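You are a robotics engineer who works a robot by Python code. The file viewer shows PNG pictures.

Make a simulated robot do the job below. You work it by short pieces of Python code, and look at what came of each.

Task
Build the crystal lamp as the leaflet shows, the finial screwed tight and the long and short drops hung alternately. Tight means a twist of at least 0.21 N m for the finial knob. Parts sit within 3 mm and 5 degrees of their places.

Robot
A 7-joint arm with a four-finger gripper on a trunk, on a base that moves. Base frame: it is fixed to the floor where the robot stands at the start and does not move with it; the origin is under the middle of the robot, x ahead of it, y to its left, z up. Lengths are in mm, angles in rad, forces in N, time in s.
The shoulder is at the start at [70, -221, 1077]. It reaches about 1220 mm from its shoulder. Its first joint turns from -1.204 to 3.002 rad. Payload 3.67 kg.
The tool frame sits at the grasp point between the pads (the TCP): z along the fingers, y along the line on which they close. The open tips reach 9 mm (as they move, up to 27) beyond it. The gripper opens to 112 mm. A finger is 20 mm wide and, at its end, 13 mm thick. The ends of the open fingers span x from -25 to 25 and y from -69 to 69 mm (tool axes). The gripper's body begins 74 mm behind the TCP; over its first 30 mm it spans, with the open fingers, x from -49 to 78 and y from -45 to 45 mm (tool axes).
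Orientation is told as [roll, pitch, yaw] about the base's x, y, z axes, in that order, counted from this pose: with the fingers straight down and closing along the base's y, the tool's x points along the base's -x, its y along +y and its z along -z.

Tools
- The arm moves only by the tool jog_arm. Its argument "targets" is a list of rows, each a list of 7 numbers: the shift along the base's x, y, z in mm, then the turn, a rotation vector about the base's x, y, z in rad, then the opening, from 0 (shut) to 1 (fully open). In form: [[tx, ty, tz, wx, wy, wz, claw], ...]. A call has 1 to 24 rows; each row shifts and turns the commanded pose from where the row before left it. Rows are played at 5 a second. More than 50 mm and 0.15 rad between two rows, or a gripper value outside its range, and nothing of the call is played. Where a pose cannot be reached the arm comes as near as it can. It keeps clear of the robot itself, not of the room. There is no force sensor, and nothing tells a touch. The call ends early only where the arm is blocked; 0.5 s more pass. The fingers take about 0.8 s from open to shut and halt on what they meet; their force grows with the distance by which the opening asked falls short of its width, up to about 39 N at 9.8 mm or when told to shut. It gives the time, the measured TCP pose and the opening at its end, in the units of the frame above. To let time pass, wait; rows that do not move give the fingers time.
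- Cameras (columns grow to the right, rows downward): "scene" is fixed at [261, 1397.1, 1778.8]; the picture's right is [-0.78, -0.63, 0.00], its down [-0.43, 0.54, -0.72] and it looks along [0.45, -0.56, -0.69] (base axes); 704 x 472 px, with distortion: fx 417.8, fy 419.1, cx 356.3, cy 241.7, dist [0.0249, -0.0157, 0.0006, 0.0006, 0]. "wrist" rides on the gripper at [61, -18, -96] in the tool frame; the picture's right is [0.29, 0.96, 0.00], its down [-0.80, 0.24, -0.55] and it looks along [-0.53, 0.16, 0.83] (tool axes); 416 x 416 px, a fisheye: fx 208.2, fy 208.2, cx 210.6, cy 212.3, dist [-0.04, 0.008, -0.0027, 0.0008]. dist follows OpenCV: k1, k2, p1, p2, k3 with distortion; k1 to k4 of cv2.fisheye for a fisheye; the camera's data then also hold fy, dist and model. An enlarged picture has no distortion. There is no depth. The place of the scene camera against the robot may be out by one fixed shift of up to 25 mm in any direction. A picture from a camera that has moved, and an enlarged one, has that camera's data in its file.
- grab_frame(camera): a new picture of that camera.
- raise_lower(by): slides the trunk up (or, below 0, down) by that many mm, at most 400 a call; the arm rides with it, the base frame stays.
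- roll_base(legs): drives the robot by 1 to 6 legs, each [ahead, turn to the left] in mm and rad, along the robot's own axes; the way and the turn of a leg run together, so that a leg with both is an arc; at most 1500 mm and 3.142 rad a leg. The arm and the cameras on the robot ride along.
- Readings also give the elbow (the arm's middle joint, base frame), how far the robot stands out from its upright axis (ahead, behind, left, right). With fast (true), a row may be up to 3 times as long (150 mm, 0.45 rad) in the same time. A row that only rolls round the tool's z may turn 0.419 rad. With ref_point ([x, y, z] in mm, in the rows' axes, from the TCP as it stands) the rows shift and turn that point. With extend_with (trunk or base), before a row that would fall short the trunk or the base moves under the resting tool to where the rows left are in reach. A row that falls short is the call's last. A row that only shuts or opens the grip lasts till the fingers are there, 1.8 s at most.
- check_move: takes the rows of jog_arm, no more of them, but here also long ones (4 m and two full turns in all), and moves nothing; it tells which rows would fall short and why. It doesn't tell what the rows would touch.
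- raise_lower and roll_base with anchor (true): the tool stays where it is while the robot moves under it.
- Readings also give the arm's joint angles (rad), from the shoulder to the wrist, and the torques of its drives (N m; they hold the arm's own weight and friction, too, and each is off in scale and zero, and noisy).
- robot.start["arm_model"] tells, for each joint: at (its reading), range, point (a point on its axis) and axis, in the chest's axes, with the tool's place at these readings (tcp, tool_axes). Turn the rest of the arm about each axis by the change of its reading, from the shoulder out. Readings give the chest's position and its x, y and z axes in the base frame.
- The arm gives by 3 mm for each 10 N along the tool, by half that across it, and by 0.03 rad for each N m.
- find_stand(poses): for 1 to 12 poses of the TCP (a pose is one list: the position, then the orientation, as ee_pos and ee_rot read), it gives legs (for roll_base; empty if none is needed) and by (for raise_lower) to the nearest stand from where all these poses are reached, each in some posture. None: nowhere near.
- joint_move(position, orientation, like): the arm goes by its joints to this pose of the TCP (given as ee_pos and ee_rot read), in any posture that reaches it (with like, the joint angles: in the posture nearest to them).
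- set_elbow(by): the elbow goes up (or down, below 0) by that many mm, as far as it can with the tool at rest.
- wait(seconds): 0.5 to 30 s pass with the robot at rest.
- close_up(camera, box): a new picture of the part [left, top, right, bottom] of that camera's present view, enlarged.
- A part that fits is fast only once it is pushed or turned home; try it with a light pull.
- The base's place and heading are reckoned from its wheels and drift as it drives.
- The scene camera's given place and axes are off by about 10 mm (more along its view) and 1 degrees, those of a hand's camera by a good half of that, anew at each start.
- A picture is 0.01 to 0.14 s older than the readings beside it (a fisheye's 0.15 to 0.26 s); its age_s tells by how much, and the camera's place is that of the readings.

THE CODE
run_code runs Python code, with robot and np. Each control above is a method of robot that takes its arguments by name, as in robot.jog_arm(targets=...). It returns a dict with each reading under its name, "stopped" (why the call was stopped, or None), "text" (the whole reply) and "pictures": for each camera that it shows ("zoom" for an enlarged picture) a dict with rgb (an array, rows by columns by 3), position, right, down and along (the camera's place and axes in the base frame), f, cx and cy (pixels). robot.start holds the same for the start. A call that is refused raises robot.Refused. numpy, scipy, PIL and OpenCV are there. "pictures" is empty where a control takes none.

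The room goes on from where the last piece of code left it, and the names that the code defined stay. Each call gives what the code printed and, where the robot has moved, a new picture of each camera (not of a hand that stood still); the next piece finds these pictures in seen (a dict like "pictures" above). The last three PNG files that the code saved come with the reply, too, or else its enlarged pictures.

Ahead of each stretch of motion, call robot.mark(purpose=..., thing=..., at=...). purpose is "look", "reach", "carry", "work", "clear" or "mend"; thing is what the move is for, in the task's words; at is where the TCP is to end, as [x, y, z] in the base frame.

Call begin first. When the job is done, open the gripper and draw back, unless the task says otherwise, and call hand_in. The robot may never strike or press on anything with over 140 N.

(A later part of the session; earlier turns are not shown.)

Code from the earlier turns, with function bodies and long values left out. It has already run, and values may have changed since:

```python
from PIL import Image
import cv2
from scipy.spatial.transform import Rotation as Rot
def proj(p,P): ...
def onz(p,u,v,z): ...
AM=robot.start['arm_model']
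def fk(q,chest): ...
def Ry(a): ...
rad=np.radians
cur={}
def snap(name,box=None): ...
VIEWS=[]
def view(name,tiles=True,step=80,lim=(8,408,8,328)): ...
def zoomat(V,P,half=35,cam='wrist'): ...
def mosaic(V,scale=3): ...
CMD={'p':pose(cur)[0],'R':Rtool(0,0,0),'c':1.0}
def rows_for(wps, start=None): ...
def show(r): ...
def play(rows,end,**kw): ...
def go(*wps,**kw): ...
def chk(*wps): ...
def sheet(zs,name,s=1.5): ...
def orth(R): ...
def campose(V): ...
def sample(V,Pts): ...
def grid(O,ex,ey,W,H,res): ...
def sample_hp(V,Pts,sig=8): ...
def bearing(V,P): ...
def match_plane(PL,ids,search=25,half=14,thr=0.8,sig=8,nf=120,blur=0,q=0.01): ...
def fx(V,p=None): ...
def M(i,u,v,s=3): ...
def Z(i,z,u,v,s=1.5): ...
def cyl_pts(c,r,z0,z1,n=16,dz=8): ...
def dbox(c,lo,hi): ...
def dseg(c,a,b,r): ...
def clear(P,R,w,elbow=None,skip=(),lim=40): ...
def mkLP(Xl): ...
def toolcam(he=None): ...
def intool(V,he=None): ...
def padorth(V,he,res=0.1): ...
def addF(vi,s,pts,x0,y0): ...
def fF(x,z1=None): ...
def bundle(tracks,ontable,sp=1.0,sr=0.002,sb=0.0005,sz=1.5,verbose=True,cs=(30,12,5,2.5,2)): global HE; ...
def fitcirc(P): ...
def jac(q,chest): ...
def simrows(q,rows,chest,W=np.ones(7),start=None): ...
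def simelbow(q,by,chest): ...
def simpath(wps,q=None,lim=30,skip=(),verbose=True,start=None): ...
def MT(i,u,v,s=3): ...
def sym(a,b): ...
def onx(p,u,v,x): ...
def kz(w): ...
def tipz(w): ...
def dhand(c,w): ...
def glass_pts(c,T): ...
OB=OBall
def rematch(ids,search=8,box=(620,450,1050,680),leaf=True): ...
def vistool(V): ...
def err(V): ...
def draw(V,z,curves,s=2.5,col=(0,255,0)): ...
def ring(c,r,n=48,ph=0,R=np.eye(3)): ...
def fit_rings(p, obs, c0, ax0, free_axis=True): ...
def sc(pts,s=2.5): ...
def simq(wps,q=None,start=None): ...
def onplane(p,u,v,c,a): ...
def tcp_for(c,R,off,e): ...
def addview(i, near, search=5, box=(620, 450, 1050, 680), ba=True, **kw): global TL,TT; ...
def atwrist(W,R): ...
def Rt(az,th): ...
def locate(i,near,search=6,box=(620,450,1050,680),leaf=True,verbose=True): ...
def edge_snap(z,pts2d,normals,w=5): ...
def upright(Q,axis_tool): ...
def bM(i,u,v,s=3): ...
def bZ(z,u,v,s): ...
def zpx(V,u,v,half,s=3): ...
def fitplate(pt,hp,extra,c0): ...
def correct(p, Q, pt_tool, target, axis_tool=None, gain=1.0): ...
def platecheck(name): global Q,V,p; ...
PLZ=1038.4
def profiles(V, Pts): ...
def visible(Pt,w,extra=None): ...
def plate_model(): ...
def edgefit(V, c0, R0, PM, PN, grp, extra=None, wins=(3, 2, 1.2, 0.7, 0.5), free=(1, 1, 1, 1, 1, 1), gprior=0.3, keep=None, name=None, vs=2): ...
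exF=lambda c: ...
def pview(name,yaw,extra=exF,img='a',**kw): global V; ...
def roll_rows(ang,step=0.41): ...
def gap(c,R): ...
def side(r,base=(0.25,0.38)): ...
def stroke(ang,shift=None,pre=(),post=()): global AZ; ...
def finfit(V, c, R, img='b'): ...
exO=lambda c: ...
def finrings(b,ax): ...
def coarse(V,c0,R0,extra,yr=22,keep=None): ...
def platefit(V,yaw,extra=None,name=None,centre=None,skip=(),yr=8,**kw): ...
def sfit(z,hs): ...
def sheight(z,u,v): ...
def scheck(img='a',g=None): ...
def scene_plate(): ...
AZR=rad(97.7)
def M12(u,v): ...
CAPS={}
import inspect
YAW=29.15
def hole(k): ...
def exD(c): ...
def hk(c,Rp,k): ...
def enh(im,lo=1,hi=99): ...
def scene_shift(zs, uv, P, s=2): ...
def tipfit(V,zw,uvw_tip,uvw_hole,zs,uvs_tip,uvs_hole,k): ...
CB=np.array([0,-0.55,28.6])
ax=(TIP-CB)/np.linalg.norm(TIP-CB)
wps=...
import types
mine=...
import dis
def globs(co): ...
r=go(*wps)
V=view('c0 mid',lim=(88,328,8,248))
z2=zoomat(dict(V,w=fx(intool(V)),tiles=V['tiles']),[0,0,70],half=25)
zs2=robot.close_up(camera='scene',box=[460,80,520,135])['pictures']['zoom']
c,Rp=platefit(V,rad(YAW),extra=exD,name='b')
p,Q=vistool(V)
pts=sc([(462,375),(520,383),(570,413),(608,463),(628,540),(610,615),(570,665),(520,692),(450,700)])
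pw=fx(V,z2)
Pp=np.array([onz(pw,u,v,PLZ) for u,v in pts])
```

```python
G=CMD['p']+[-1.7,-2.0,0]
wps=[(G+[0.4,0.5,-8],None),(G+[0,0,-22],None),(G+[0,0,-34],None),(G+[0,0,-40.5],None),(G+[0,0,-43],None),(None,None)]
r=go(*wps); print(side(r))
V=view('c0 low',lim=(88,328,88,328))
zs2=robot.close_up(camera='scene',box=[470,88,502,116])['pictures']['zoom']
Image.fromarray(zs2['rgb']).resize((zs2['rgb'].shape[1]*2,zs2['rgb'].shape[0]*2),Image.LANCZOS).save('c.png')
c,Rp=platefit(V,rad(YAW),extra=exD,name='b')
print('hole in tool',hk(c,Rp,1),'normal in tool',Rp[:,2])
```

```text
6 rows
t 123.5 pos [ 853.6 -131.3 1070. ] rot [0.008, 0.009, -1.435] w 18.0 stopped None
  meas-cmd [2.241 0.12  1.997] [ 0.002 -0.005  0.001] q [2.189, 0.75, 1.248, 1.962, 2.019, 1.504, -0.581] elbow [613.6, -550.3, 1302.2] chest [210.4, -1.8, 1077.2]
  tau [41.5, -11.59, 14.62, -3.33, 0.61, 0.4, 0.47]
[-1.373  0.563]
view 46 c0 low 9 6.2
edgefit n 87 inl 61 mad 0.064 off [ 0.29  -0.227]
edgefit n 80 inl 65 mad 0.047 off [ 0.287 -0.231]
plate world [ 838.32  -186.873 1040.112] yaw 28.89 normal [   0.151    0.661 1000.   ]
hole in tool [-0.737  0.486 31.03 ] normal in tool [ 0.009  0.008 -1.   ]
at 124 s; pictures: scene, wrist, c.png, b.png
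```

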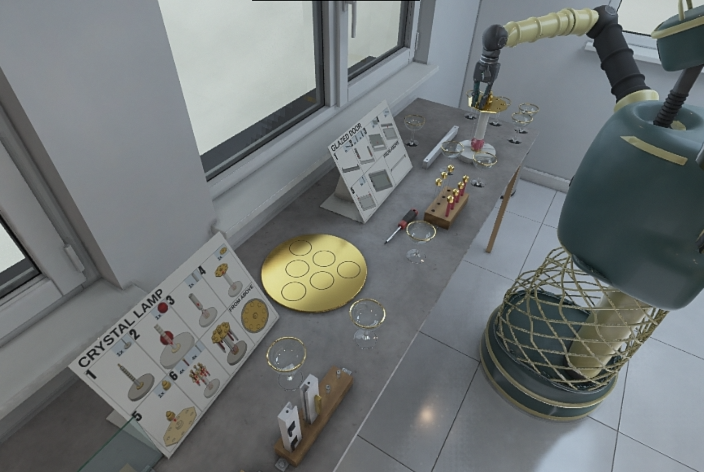

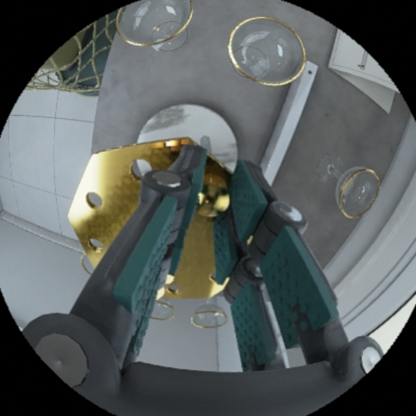

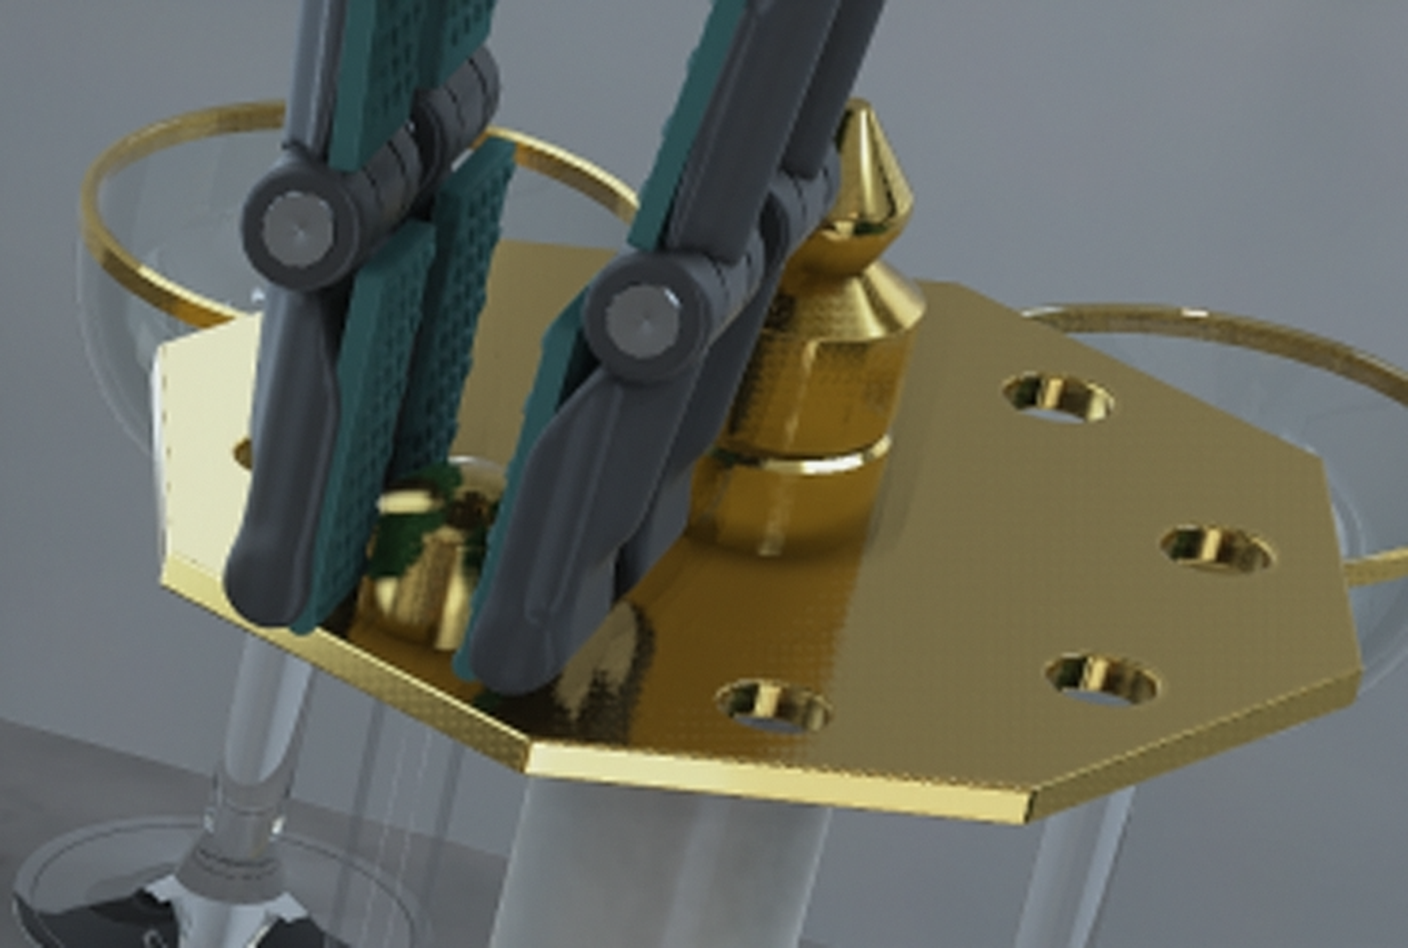

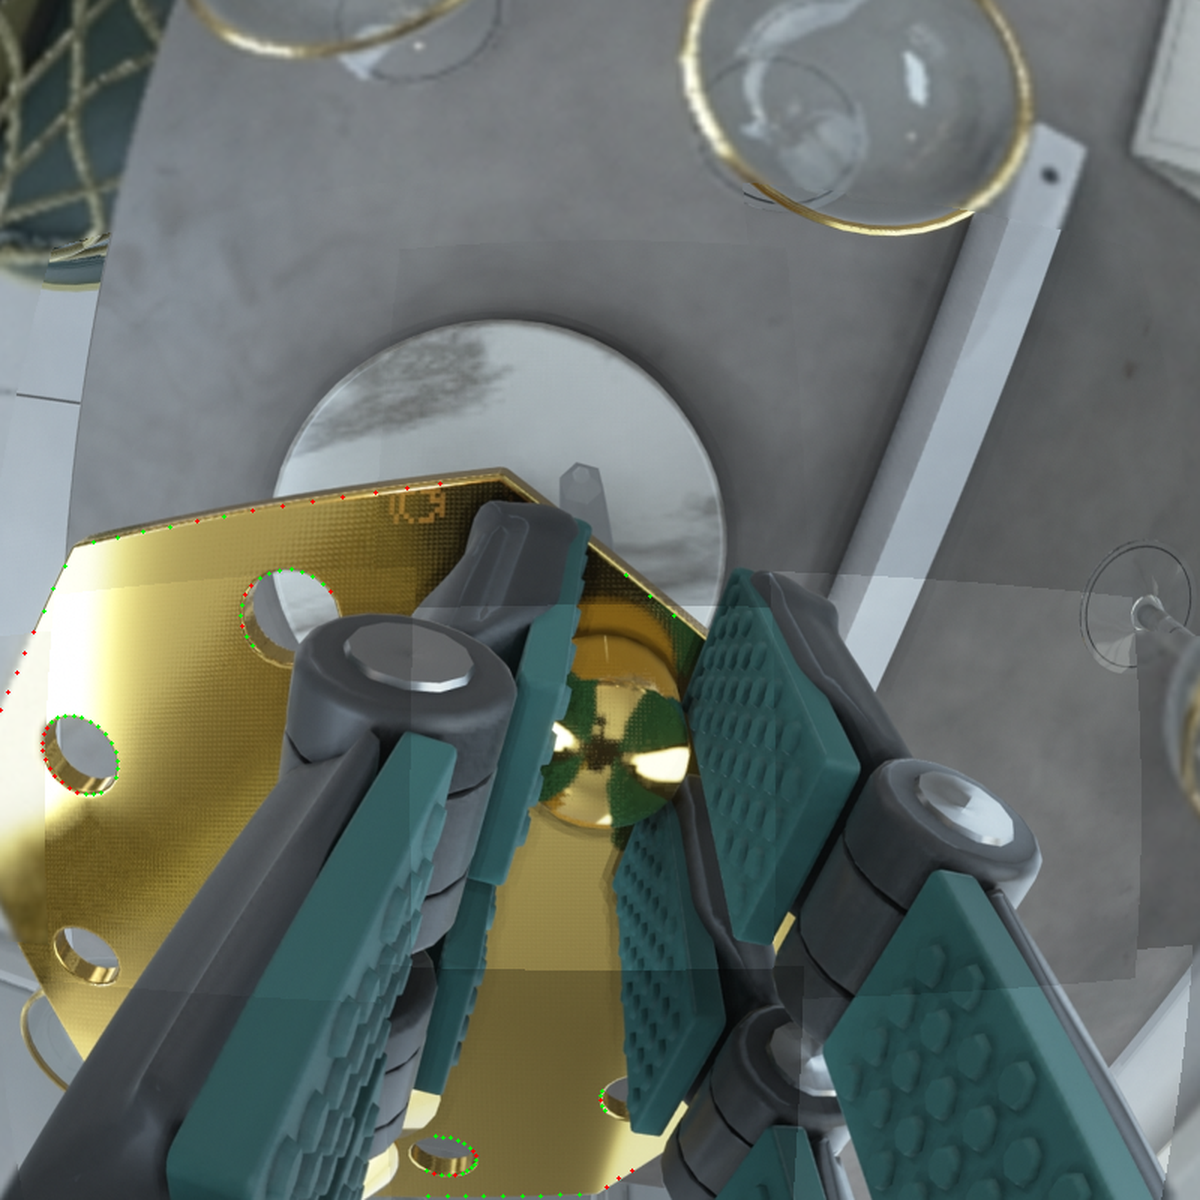

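```python
robot.mark(purpose='clear',thing='long drop',at=[853.,-128.,1112.])
P0=CMD['p'].copy(); RR=Rt(AZR,0)
r=go((P0+[0,0,-0.8],None,22/112),(None,None,30/112))
OB['hung1']=cyl_pts(hole(1),10.5,1038,1059)
C=CAPS['c1']; HV=np.array([C[0]-2.5,C[1]-1,1026])
wps=[(P0+[0,1,12],None),(P0+[0,5,34],None),(P0+[-4,28,52],RR,32/112),([839,-60,1125],None,36/112),([826,-15,1124],None),([812,30,1118],None),([799,75,1108],None),([786,120,1094],None),([775,160,1077],None),([766,191,1058],None),(HV+[1.5,-7,14],None),(HV+[0,-1,3],None),(HV,None),(None,None)]
simpath(wps,skip=()); 
robot.mark(purpose='reach',thing='long drop',at=[float(C[0]),float(C[1]),984.])
r=go(*wps)
V=view('c1 hover',lim=(88,328,8,248))
zc=zoomat(dict(V,w=fx(V),tiles=V['tiles']),C,half=30)
Image.fromarray(draw(V,zc,[ring(C,10.25),ring(C-[0,0,13.4],10.25)])).save('a.png')
zs2=robot.close_up(camera='scene',box=[455,85,525,150])['pictures']['zoom']
Image.fromarray(zs2['rgb']).resize((zs2['rgb'].shape[1]*2,zs2['rgb'].shape[0]*2),Image.LANCZOS).save('c.png')
```

```text
2 rows
t 124.6 pos [ 853.1 -129.7 1067.2] rot [0.002, 0.007, -1.432] w 30.4 stopped None
  meas-cmd [ 1.741  1.72  -0.003] [-0.001  0.     0.004] q [2.187, 0.747, 1.246, 1.962, 2.023, 1.506, -0.579] elbow [619.4, -546.2, 1299.9] chest [210.5, -1.9, 1077.0]
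  tau [43.23, -10.58, 15.85, -4.84, 0.21, 0.33, 0.45]
18 rows; end q [ 2.16  0.12  1.33  1.81  2.12  1.3  -0.16] elbow [ 719. -250. 1358.] min margin [0.73 0.52 1.22 0.56 0.7  0.45 2.41] {('rod', 'finger'): (25.1, [851.0, -130.0, 1080.0]), ('sleeve', 'finger'): (22.4, [851.0, -130.0, 1080.0]), ('plate', 'finger'): (13.9, [851.0, -130.0, 1080.0]), ('finial', 'finger'): (14.0, [851.0, -130.0, 1080.0]), ('hung1', 'finger'): (1.4, [851.0, -130.0, 1080.0]), ('drops', 'finger'): (23.7, [760.0, 215.0, 1026.0])}
18 rows
t 128.3 pos [ 762.1  217.8 1026.3] rot [0.0, 0.001, -1.436] w 35.5 stopped None
  meas-cmd [2.18 2.32 0.3 ] [0.001 0.    0.   ] q [2.154, 0.122, 1.332, 1.815, 2.112, 1.307, -0.157] elbow [721.3, -250.5, 1356.0] chest [211.6, 0.3, 1076.1]
  tau [46.04, 6.91, 15.55, -6.19, 0.15, 0.35, 0.48]
view 47 c1 hover 9 5.5
at 128 s; pictures: scene, wrist, a.png, c.png
```

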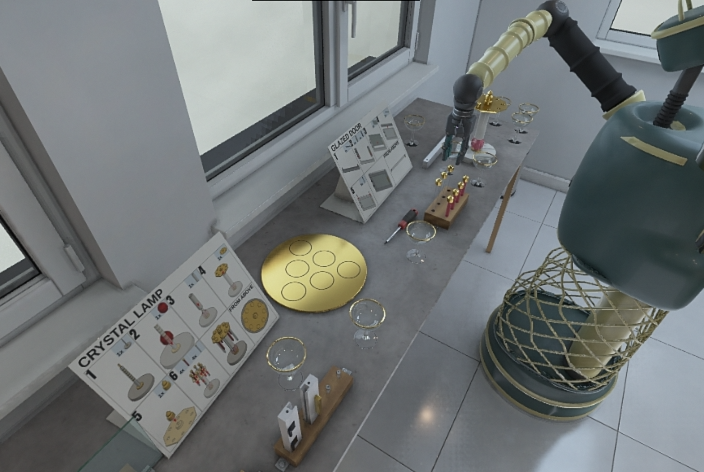

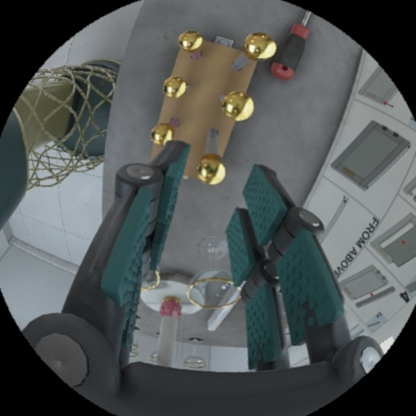

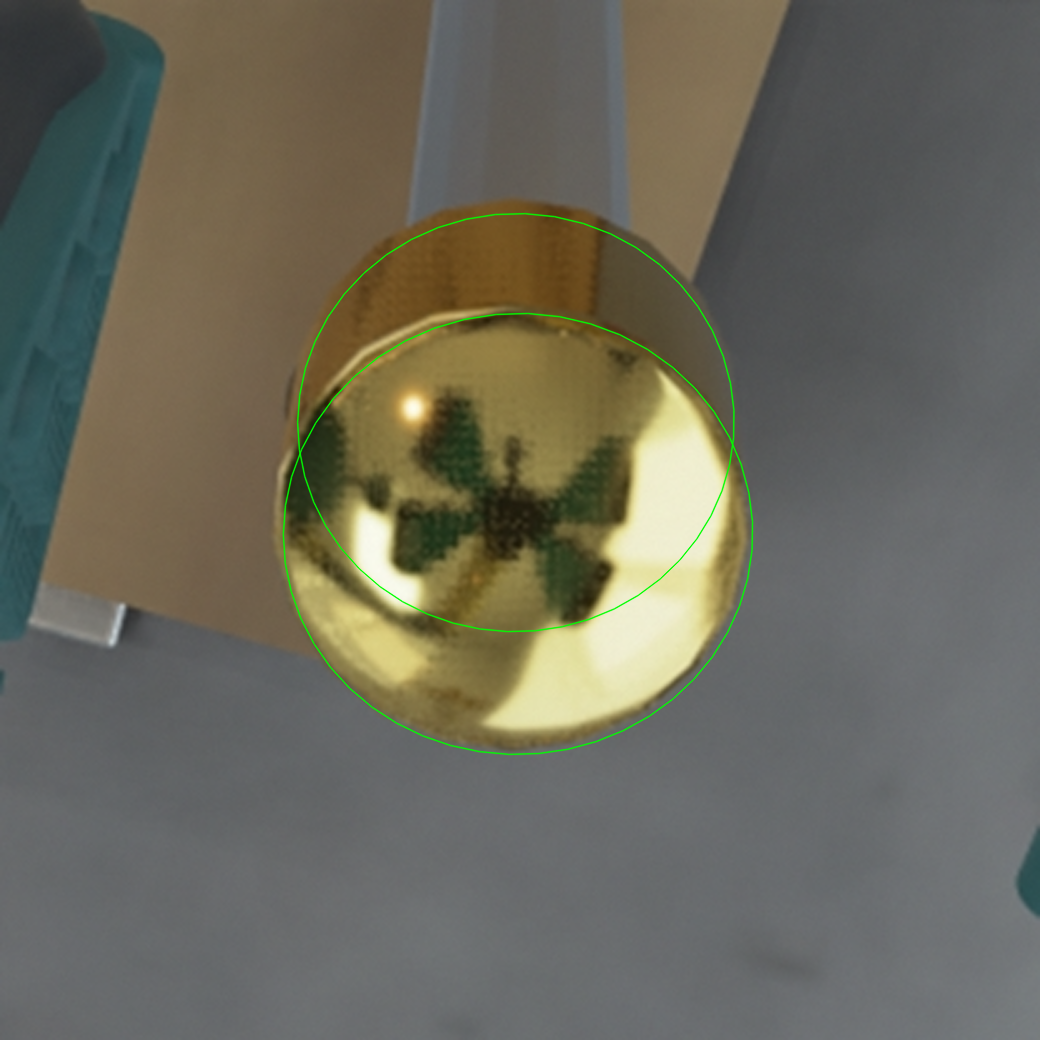

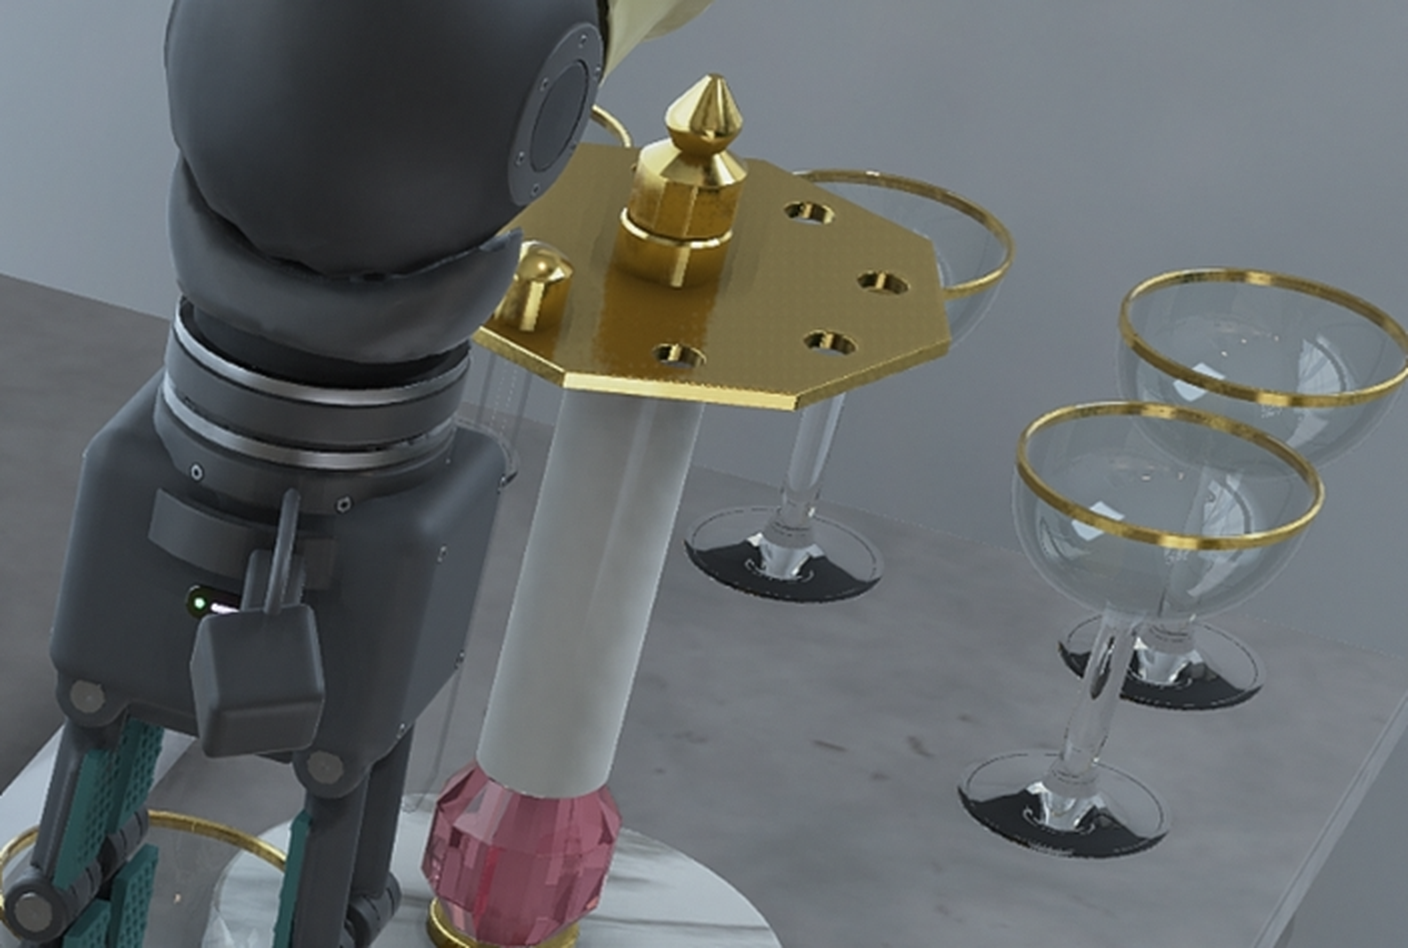

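```python
CO=np.array([0,-0.55,15.0])
def capfix(V,zc,C,du,dv):
    pw=fx(V,zc); u,v=proj(pw,C)[0]; Cn=onz(pw,u+du/2.5,v+dv/2.5,C[2]); p,Q=vistool(V)
    print('cap',Cn,'in tool',(Cn-p)@Q); err(V); return Cn,p,Q
def grasp(Cn,p,Q,dz=-0.6):
    G,_=correct(p,Q,CO,Cn); G=G+[0,0,dz]; d=CMD['p']-G; print('shift',-d)
    r=go((G+d*[0.5,0.5,0.72],None),(G+d*[0,0,0.35],None),(G+d*[0,0,0.1],None),(G,None,32/112),(None,None,26/112),(None,None,20/112),(None,None,14/112))
    return r
Cn,p,Q=capfix(V,zc,C,-7.5,-7)
r=grasp(Cn,p,Q)
print(cur['width'])
```

```text
cap [761.985 216.639 969.009] in tool [-0.577  0.916 58.314]
vis-cmd [1.155 1.763 1.322] [-2.686  1.297  1.525]
shift [  1.475  -0.489 -43.914]
7 rows
t 130.3 pos [763.1 215.9 982.6] rot [-0.002, 0.002, -1.436] w 18.6 stopped None
  meas-cmd [1.706 0.909 0.514] [0.002 0.002 0.   ] q [2.114, 0.113, 1.29, 1.84, 2.063, 1.255, -0.138] elbow [732.7, -244.2, 1336.2] chest [211.5, 0.2, 1076.1]
  tau [46.13, 5.35, 15.38, -5.81, 0.16, 0.35, 0.41]
18.6
at 130 s; pictures: scene, wrist
```

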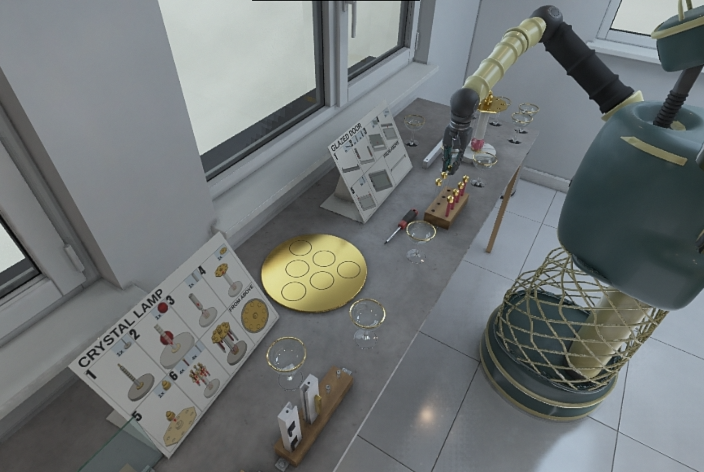

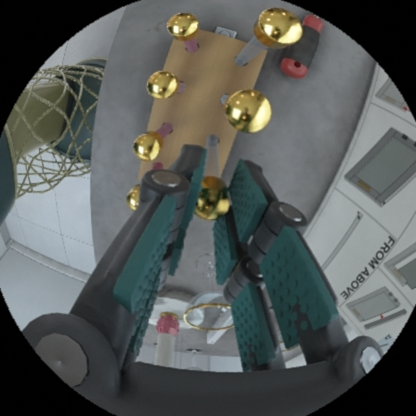

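```python
from scipy.interpolate import CubicSpline, PchipInterpolator
def smooth(pts,R1=None,c1=None,vmax=46,first=(12,26,38),last=(3,10,22,36),rspan=(0.2,0.9),cspan=(0.15,0.5)):
    # a flowing path from the commanded pose through pts; returns waypoints, one per row
    P=np.array([CMD['p']]+[np.array(x,float) for x in pts]); s=np.r_[0,np.cumsum(np.linalg.norm(np.diff(P,axis=0),axis=1))]
    f=PchipInterpolator(s,P); D=f(np.linspace(0,s[-1],2000)); L=np.r_[0,np.cumsum(np.linalg.norm(np.diff(D,axis=0),axis=1))]
    mid=L[-1]-sum(first)-sum(last); n=int(np.ceil(mid/vmax)); st=np.cumsum(list(first)+[mid/n]*n+list(last)[::-1])
    out=[]; R0_,c0_=CMD['R'],CMD['c']
    for x in st:
        u=x/L[-1]; Pp=np.array([np.interp(x,L,D[:,i]) for i in range(3)]); Rr=None; cc=None
        if R1 is not None: Rr=Rot.from_rotvec(Rot.from_matrix(R1@R0_.T).as_rotvec()*np.clip((u-rspan[0])/(rspan[1]-rspan[0]),0,1)).as_matrix()@R0_
        if c1 is not None: cc=c0_+(c1-c0_)*np.clip((u-cspan[0])/(cspan[1]-cspan[0]),0,1)
        out.append((Pp,Rr,cc,49.5))
    return out+[(None,None)]
def dropclear(wps,L,skip=('drops',)):
    best={}
    for a_,b_ in zip(wps[:-1],wps[1:]):
        if a_[0] is None or b_[0] is None: continue
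        for t in np.linspace(0,1,8):
            P=a_[0]+(b_[0]-a_[0])*t+[2,1,0]
            for k,pts in OB.items():
                if k in skip: continue
                d=dseg(pts,P-[0,0,28],P-[0,0,L-6],6).min()
                if d<40 and d<best.get(k,(1e9,))[0]: best[k]=(round(float(d),1),P.round().tolist())
    print('drop clearance',best)
P0=CMD['p'].copy(); K=5; h=hole(K); HV=np.array([h[0]-1.8,h[1]-0.5,1231])
wps=smooth([P0+[0,0,30],P0+[0,0,62],P0+[4,-35,135],[776,90,1195],[786,-20,1238],[795,-130,1250],[803,-200,1247],HV+[-3,6,6],HV],R1=RR)
simpath(wps,skip=('drops',)); dropclear(wps,181); print(np.array([w[0] for w in wps[:-1]]).round())
```

```text
19 rows; end q [ 2.32  0.9   1.39  1.85  2.13  1.83 -0.72] elbow [ 544. -605. 1311.] min margin [0.63 0.52 1.13 0.65 0.6  0.17 2.28] {}
drop clearance {'plate': (12.0, [823.0, -241.0, 1231.0]), 'finial': (14.6, [806.0, -198.0, 1246.0]), 'rod': (25.0, [806.0, -198.0, 1246.0]), 'sleeve': (35.3, [806.0, -198.0, 1246.0])}
[[ 761.  215.  994.]
 [ 761.  215. 1020.]
 [ 762.  213. 1058.]
 [ 764.  195. 1096.]
 [ 767.  170. 1130.]
 [ 770.  140. 1160.]
 [ 774.  106. 1185.]
 [ 778.   69. 1206.]
 [ 782.   30. 1224.]
 [ 785.  -10. 1236.]
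 [ 789.  -52. 1243.]
 [ 792.  -94. 1248.]
 [ 796. -136. 1250.]
 [ 800. -179. 1249.]
 [ 807. -213. 1245.]
 [ 816. -232. 1239.]
 [ 820. -240. 1233.]
 [ 821. -242. 1231.]]
at 130 s; pictures: none, as the robot has not moved
```

```python
wps=smooth([P0+[0,0,30],P0+[0,0,62],P0+[4,-35,135],[775,90,1195],[783,-20,1238],[789,-130,1250],[797,-202,1247],HV+[-5,5,6],HV],R1=RR)
dropclear(wps,181)
robot.mark(purpose='carry',thing='long drop',at=[float(h[0]),float(h[1]),1068.])
r=go(*wps)
SH=None
def hoverlook(name,K,L=180):
    global V,z2,zs2,zc
    V=view(name,lim=(88,328,8,248)); VT=dict(V,w=fx(intool(V)),tiles=V['tiles'])
    z2=zoomat(VT,[0,0,L-12],half=16 if L>150 else 19); zc=zoomat(VT,[0,0,16],half=36)
    Image.fromarray(cv2.resize(enh(z2['rgb']),None,fx=2.5,fy=2.5,interpolation=cv2.INTER_CUBIC)).save('a.png')
    Image.fromarray(draw(intool(V),zc,[ring(CO,10.25),ring(CO+[0,0,13.4],10.25)])).resize((780,780)).save('b.png')
    zs2=robot.close_up(camera='scene',box=[472,88,504,112])['pictures']['zoom']
    Image.fromarray(zs2['rgb']).resize((zs2['rgb'].shape[1]*2,zs2['rgb'].shape[0]*2),Image.LANCZOS).save('c.png')
    locate(len(VIEWS)-1,[44,17,21,14,40]); err(V)
hoverlook('c1 over hole',K)
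```

```text
drop clearance {'plate': (12.0, [823.0, -241.0, 1231.0]), 'finial': (20.4, [801.0, -201.0, 1246.0]), 'rod': (30.8, [799.0, -196.0, 1247.0]), 'sleeve': (37.8, [801.0, -201.0, 1246.0])}
19 rows
t 134.5 pos [ 824.4 -240.5 1229.8] rot [-0.002, 0.002, -1.436] w 18.6 stopped None
  meas-cmd [ 3.341  1.095 -1.2  ] [0.002 0.002 0.   ] q [2.368, 0.887, 1.318, 1.847, 2.152, 1.798, -0.744] elbow [538.2, -601.8, 1326.4] chest [210.4, -1.8, 1075.7]
  tau [38.27, -18.07, 15.32, -6.43, 0.3, 0.4, 0.42]
view 48 c1 over hole 9 8.7
locate 48 n 191 inl 120 d [0.75 2.65 0.58] [-3.   0.2  0.8] sd [0.3  0.35 0.19] [0.6 0.5 0.3]
vis-cmd [ 4.172  3.654 -0.034] [-1.45   2.105  2.282]
at 134 s; pictures: scene, wrist, a.png, b.png, c.png
```

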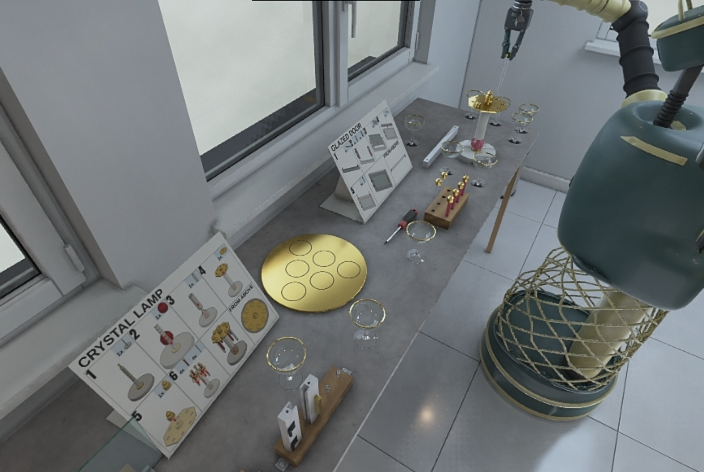

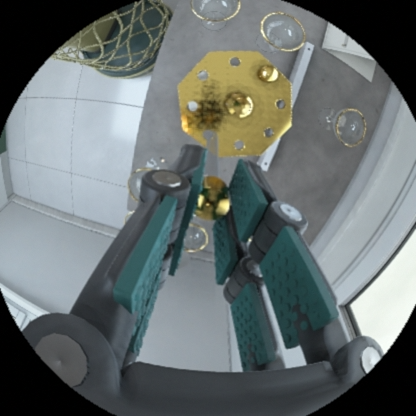

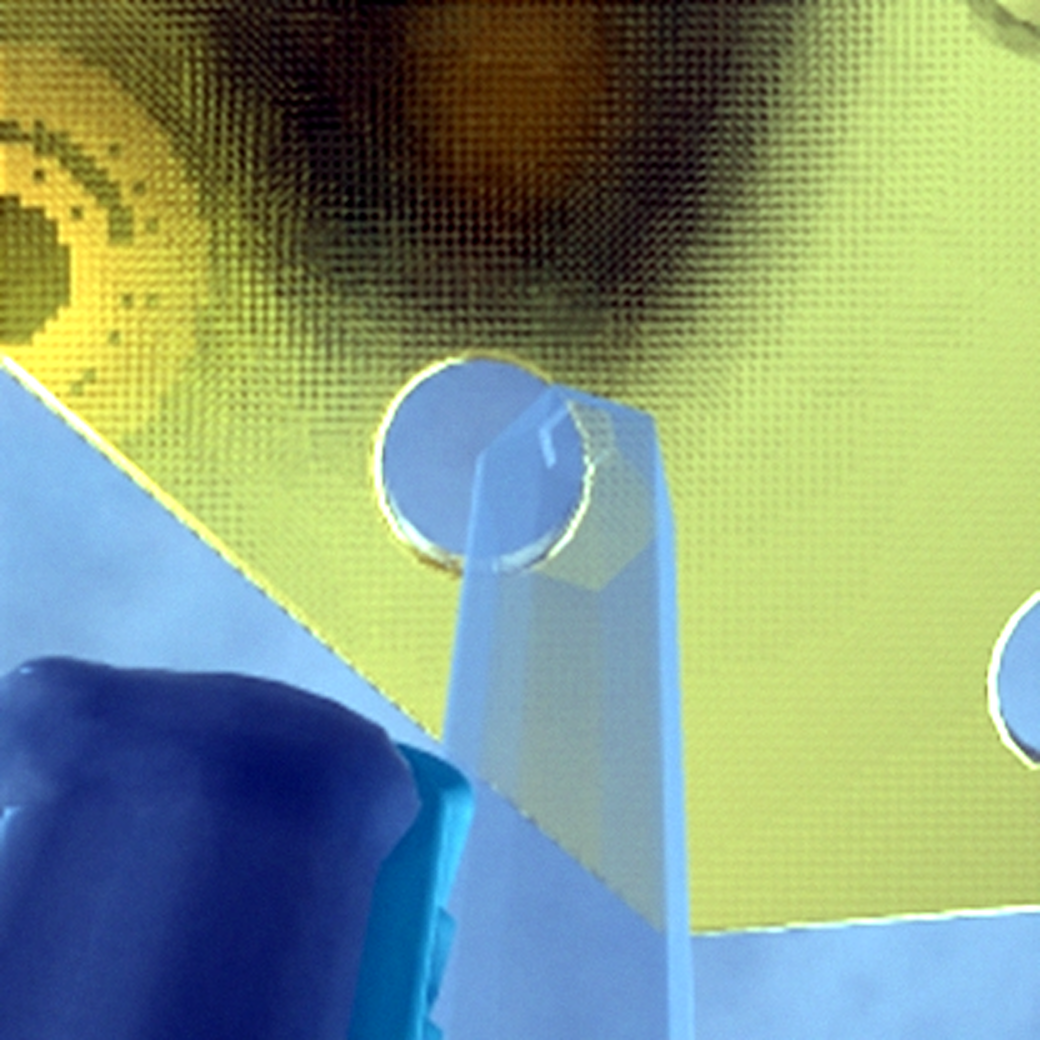

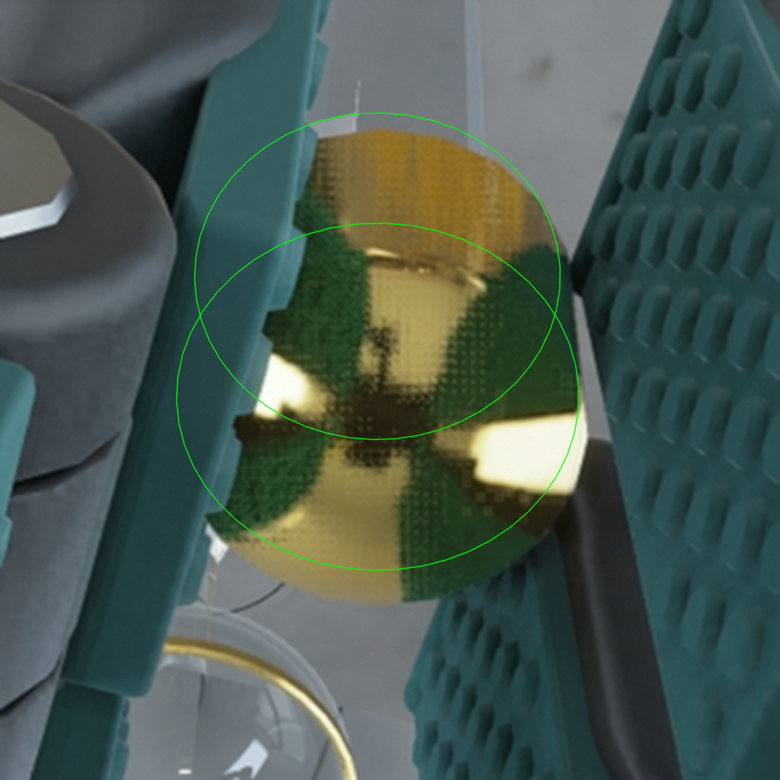

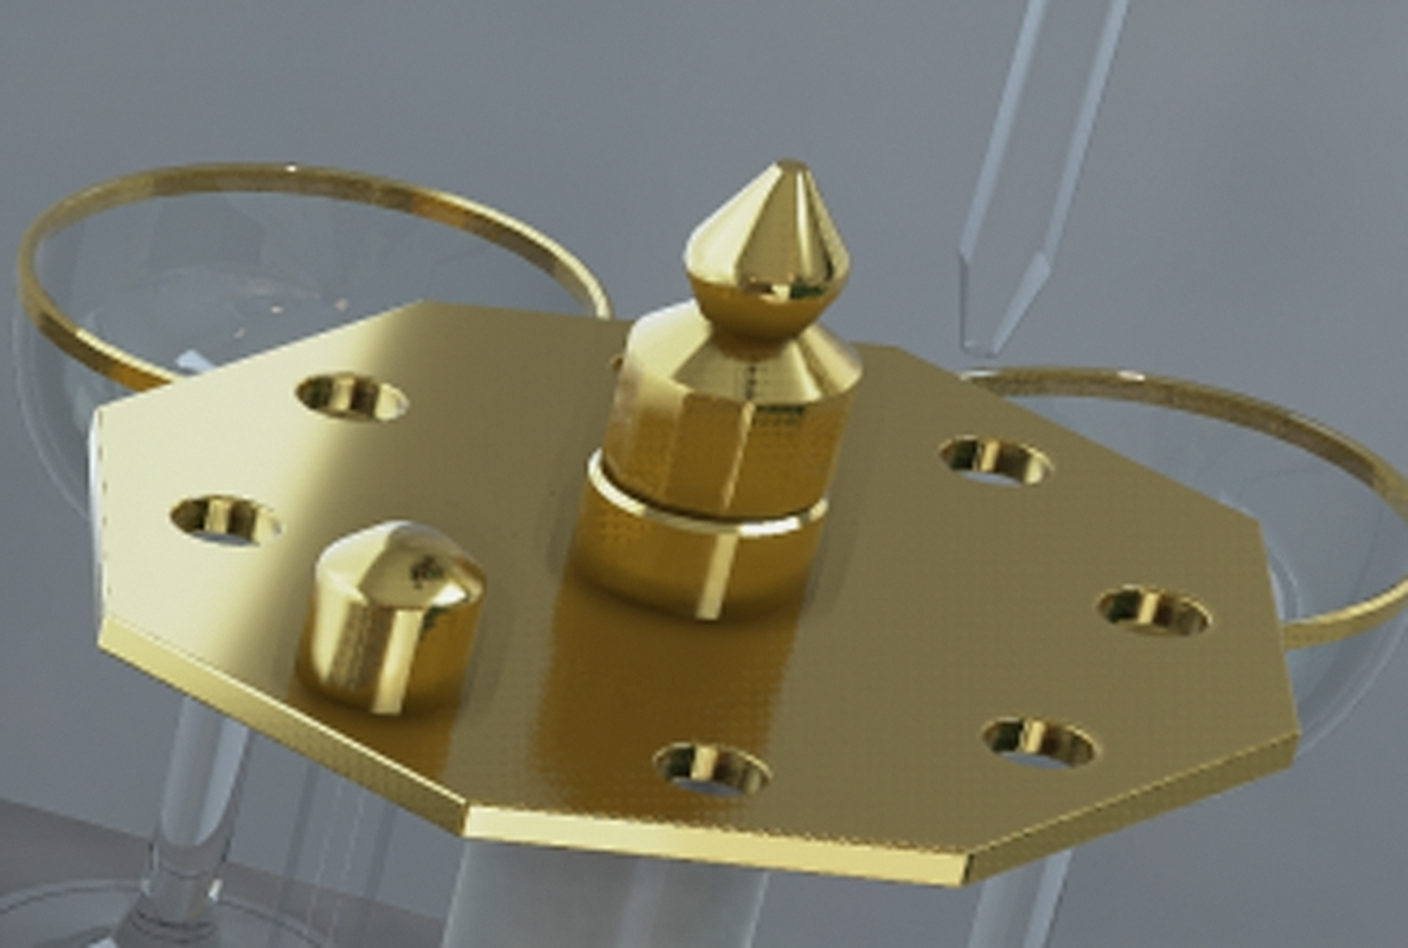

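```python
def capin(V,zc,rim,bot,s=780/416):
    pz=fx(intool(V),zc); c_,_,sd=fit_rings(pz,[(0,10.25,sc(rim,s)),(13.4,10.25,sc(bot,s))],CO,[0,0,1.],free_axis=False)
    o=toolcam()[0]; c0_=o+(c_-o)*(o[0]/(o[0]-c_[0]))
    print('rim',c_,'sd',round(sd,2),'if x=0',c0_); return c_,c0_
ca,cb=capin(V,zc,[(370,252),(420,258),(588,420),(577,490),(548,537),(490,582),(420,602),(360,602),(280,580),(218,533)],[(330,137),(385,129),(440,137),(490,161),(535,200)])
H,T,_=tipfit(V,z2,(577,435),(483,463),zs2,(980,349),(996,460),K)
p,Q=vistool(V); TIP=(T-p)@Q; CB=cb+[0,0,13.4]; ax=(TIP-CB)/np.linalg.norm(TIP-CB); print('len',np.linalg.norm(TIP-CB),'axis world',Q@ax)
```

```text
rim [ 0.699 -0.44  10.929] sd 0.14 if x=0 [ 0.    -0.225 12.126]
hole seen [ 823.011 -240.358 1038.4  ] model [ 822.859 -241.095]
tip (array([ 826.171, -233.162, 1054.934]), [0.21, 0.21])
tip-hole [ 3.16   7.196 16.534] tip in tool [  4.809   1.984 176.022]
len 150.58921901270188 axis world [ 0.008  0.032 -0.999]
at 134 s; pictures: none, as the robot has not moved
```

```python
def insert(p,Q,TIP,CB,H,gap=14,bias=(0,0)):
    # keep the hand's attitude; slide the drop along its own axis through the hole
    a=Q@(TIP-CB); L=np.linalg.norm(a); a/=L; Tw=p+Q@TIP; h0=Tw[2]-PLZ
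    def at(s): return CMD['p']+(np.array([H[0],H[1],PLZ])+a*s-Tw)+np.r_[bias,0]*np.clip(s/60,0,1)   # s: depth of the tip under the plate top
    s1=-min(h0-2.5,max(7,h0-7)); S=[s1,-3.5,4,15]; e_=L-gap
    n=int(np.ceil((e_-15-22)/27)); S+=list(np.linspace(15,e_-22,n+1)[1:])+[e_-7,e_]
    wps=[(at(s),None) for s in S]+[(None,None)]
    d=wps[0][0]-CMD['p']
    if np.hypot(*d[:2])>3.5: wps=[(CMD['p']+d*[0.75,0.75,0.4],None)]+wps
    print('first shift',d); return wps
def lowlook(name,K,skip=()):
    global V,c,Rp
    V=view(name,lim=(88,328,8,328))
    zs2=robot.close_up(camera='scene',box=[466,82,510,118])['pictures']['zoom']
    Image.fromarray(zs2['rgb']).resize((zs2['rgb'].shape[1]*2,zs2['rgb'].shape[0]*2),Image.LANCZOS).save('c.png')
    locate(len(VIEWS)-1,[44,45,17,21,14]); err(V)
    c,Rp=platefit(V,rad(YAW),extra=exD,name='b',skip=skip)
    p,Q=vistool(V); print('hole in tool: platefit',hk(c,Rp,K),'located',(H-p)@Q,'CB',CB)
H=np.r_[(H[:2]+hole(K))/2,PLZ]; T=T+np.r_[(hole(K)-H[:2]),0]*0+np.array([-0.08,-0.37,0]); TIPc=(T-p)@Q
wps=insert(p,Q,TIPc,CB,H)
simpath(wps,skip=('drops',))
r=go(*wps); print(side(r))
lowlook('c1 low',K,skip=(1,5))
```

```text
first shift [-3.228 -7.478 -7.004]
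12 rows; end q [ 2.24  0.97  1.23  2.04  2.    1.61 -0.69] elbow [ 541. -633. 1265.] min margin [0.6  1.3  1.25 0.47 0.71 0.21 2.25] {('finial', 'finger'): (16.5, [819.0, -245.0, 1078.0]), ('rod', 'finger'): (26.4, [819.0, -245.0, 1078.0]), ('plate', 'finger'): (14.2, [819.0, -245.0, 1078.0]), ('sleeve', 'finger'): (22.8, [819.0, -245.0, 1078.0])}
12 rows
t 137.0 pos [ 822.3 -242.2 1077.9] rot [-0.002, 0.002, -1.436] w 18.6 stopped None
  meas-cmd [ 3.367  2.529 -0.053] [0.002 0.002 0.   ] q [2.253, 0.969, 1.213, 2.04, 2.002, 1.6, -0.696] elbow [540.2, -630.4, 1270.5] chest [210.4, -1.8, 1075.7]
  tau [38.24, -17.19, 16.07, -4.92, 0.31, 0.48, 0.43]
[-0.428 -0.216]
view 49 c1 low 12 8.1
locate 49 n 47 inl 29 d [ 0.78 -0.09  1.09] [-0.7  0.1 -0.3] sd [0.37 0.39 0.23] [0.8 0.8 0.3]
vis-cmd [3.074 2.834 1.392] [0.968 2.401 1.806]
edgefit n 193 inl 142 mad 0.087 off [ 0.071 -0.146]
edgefit n 196 inl 142 mad 0.082 off [ 0.063 -0.16 ]
plate world [ 838.789 -185.405 1038.77 ] yaw 28.93 normal [ -2.691  -1.285 999.996]
hole in tool: platefit [ 0.598  0.916 40.688] located [ 0.979  1.169 40.944] CB [ 0.    -0.225 25.526]
at 137 s; pictures: scene, wrist, c.png, b.png
```

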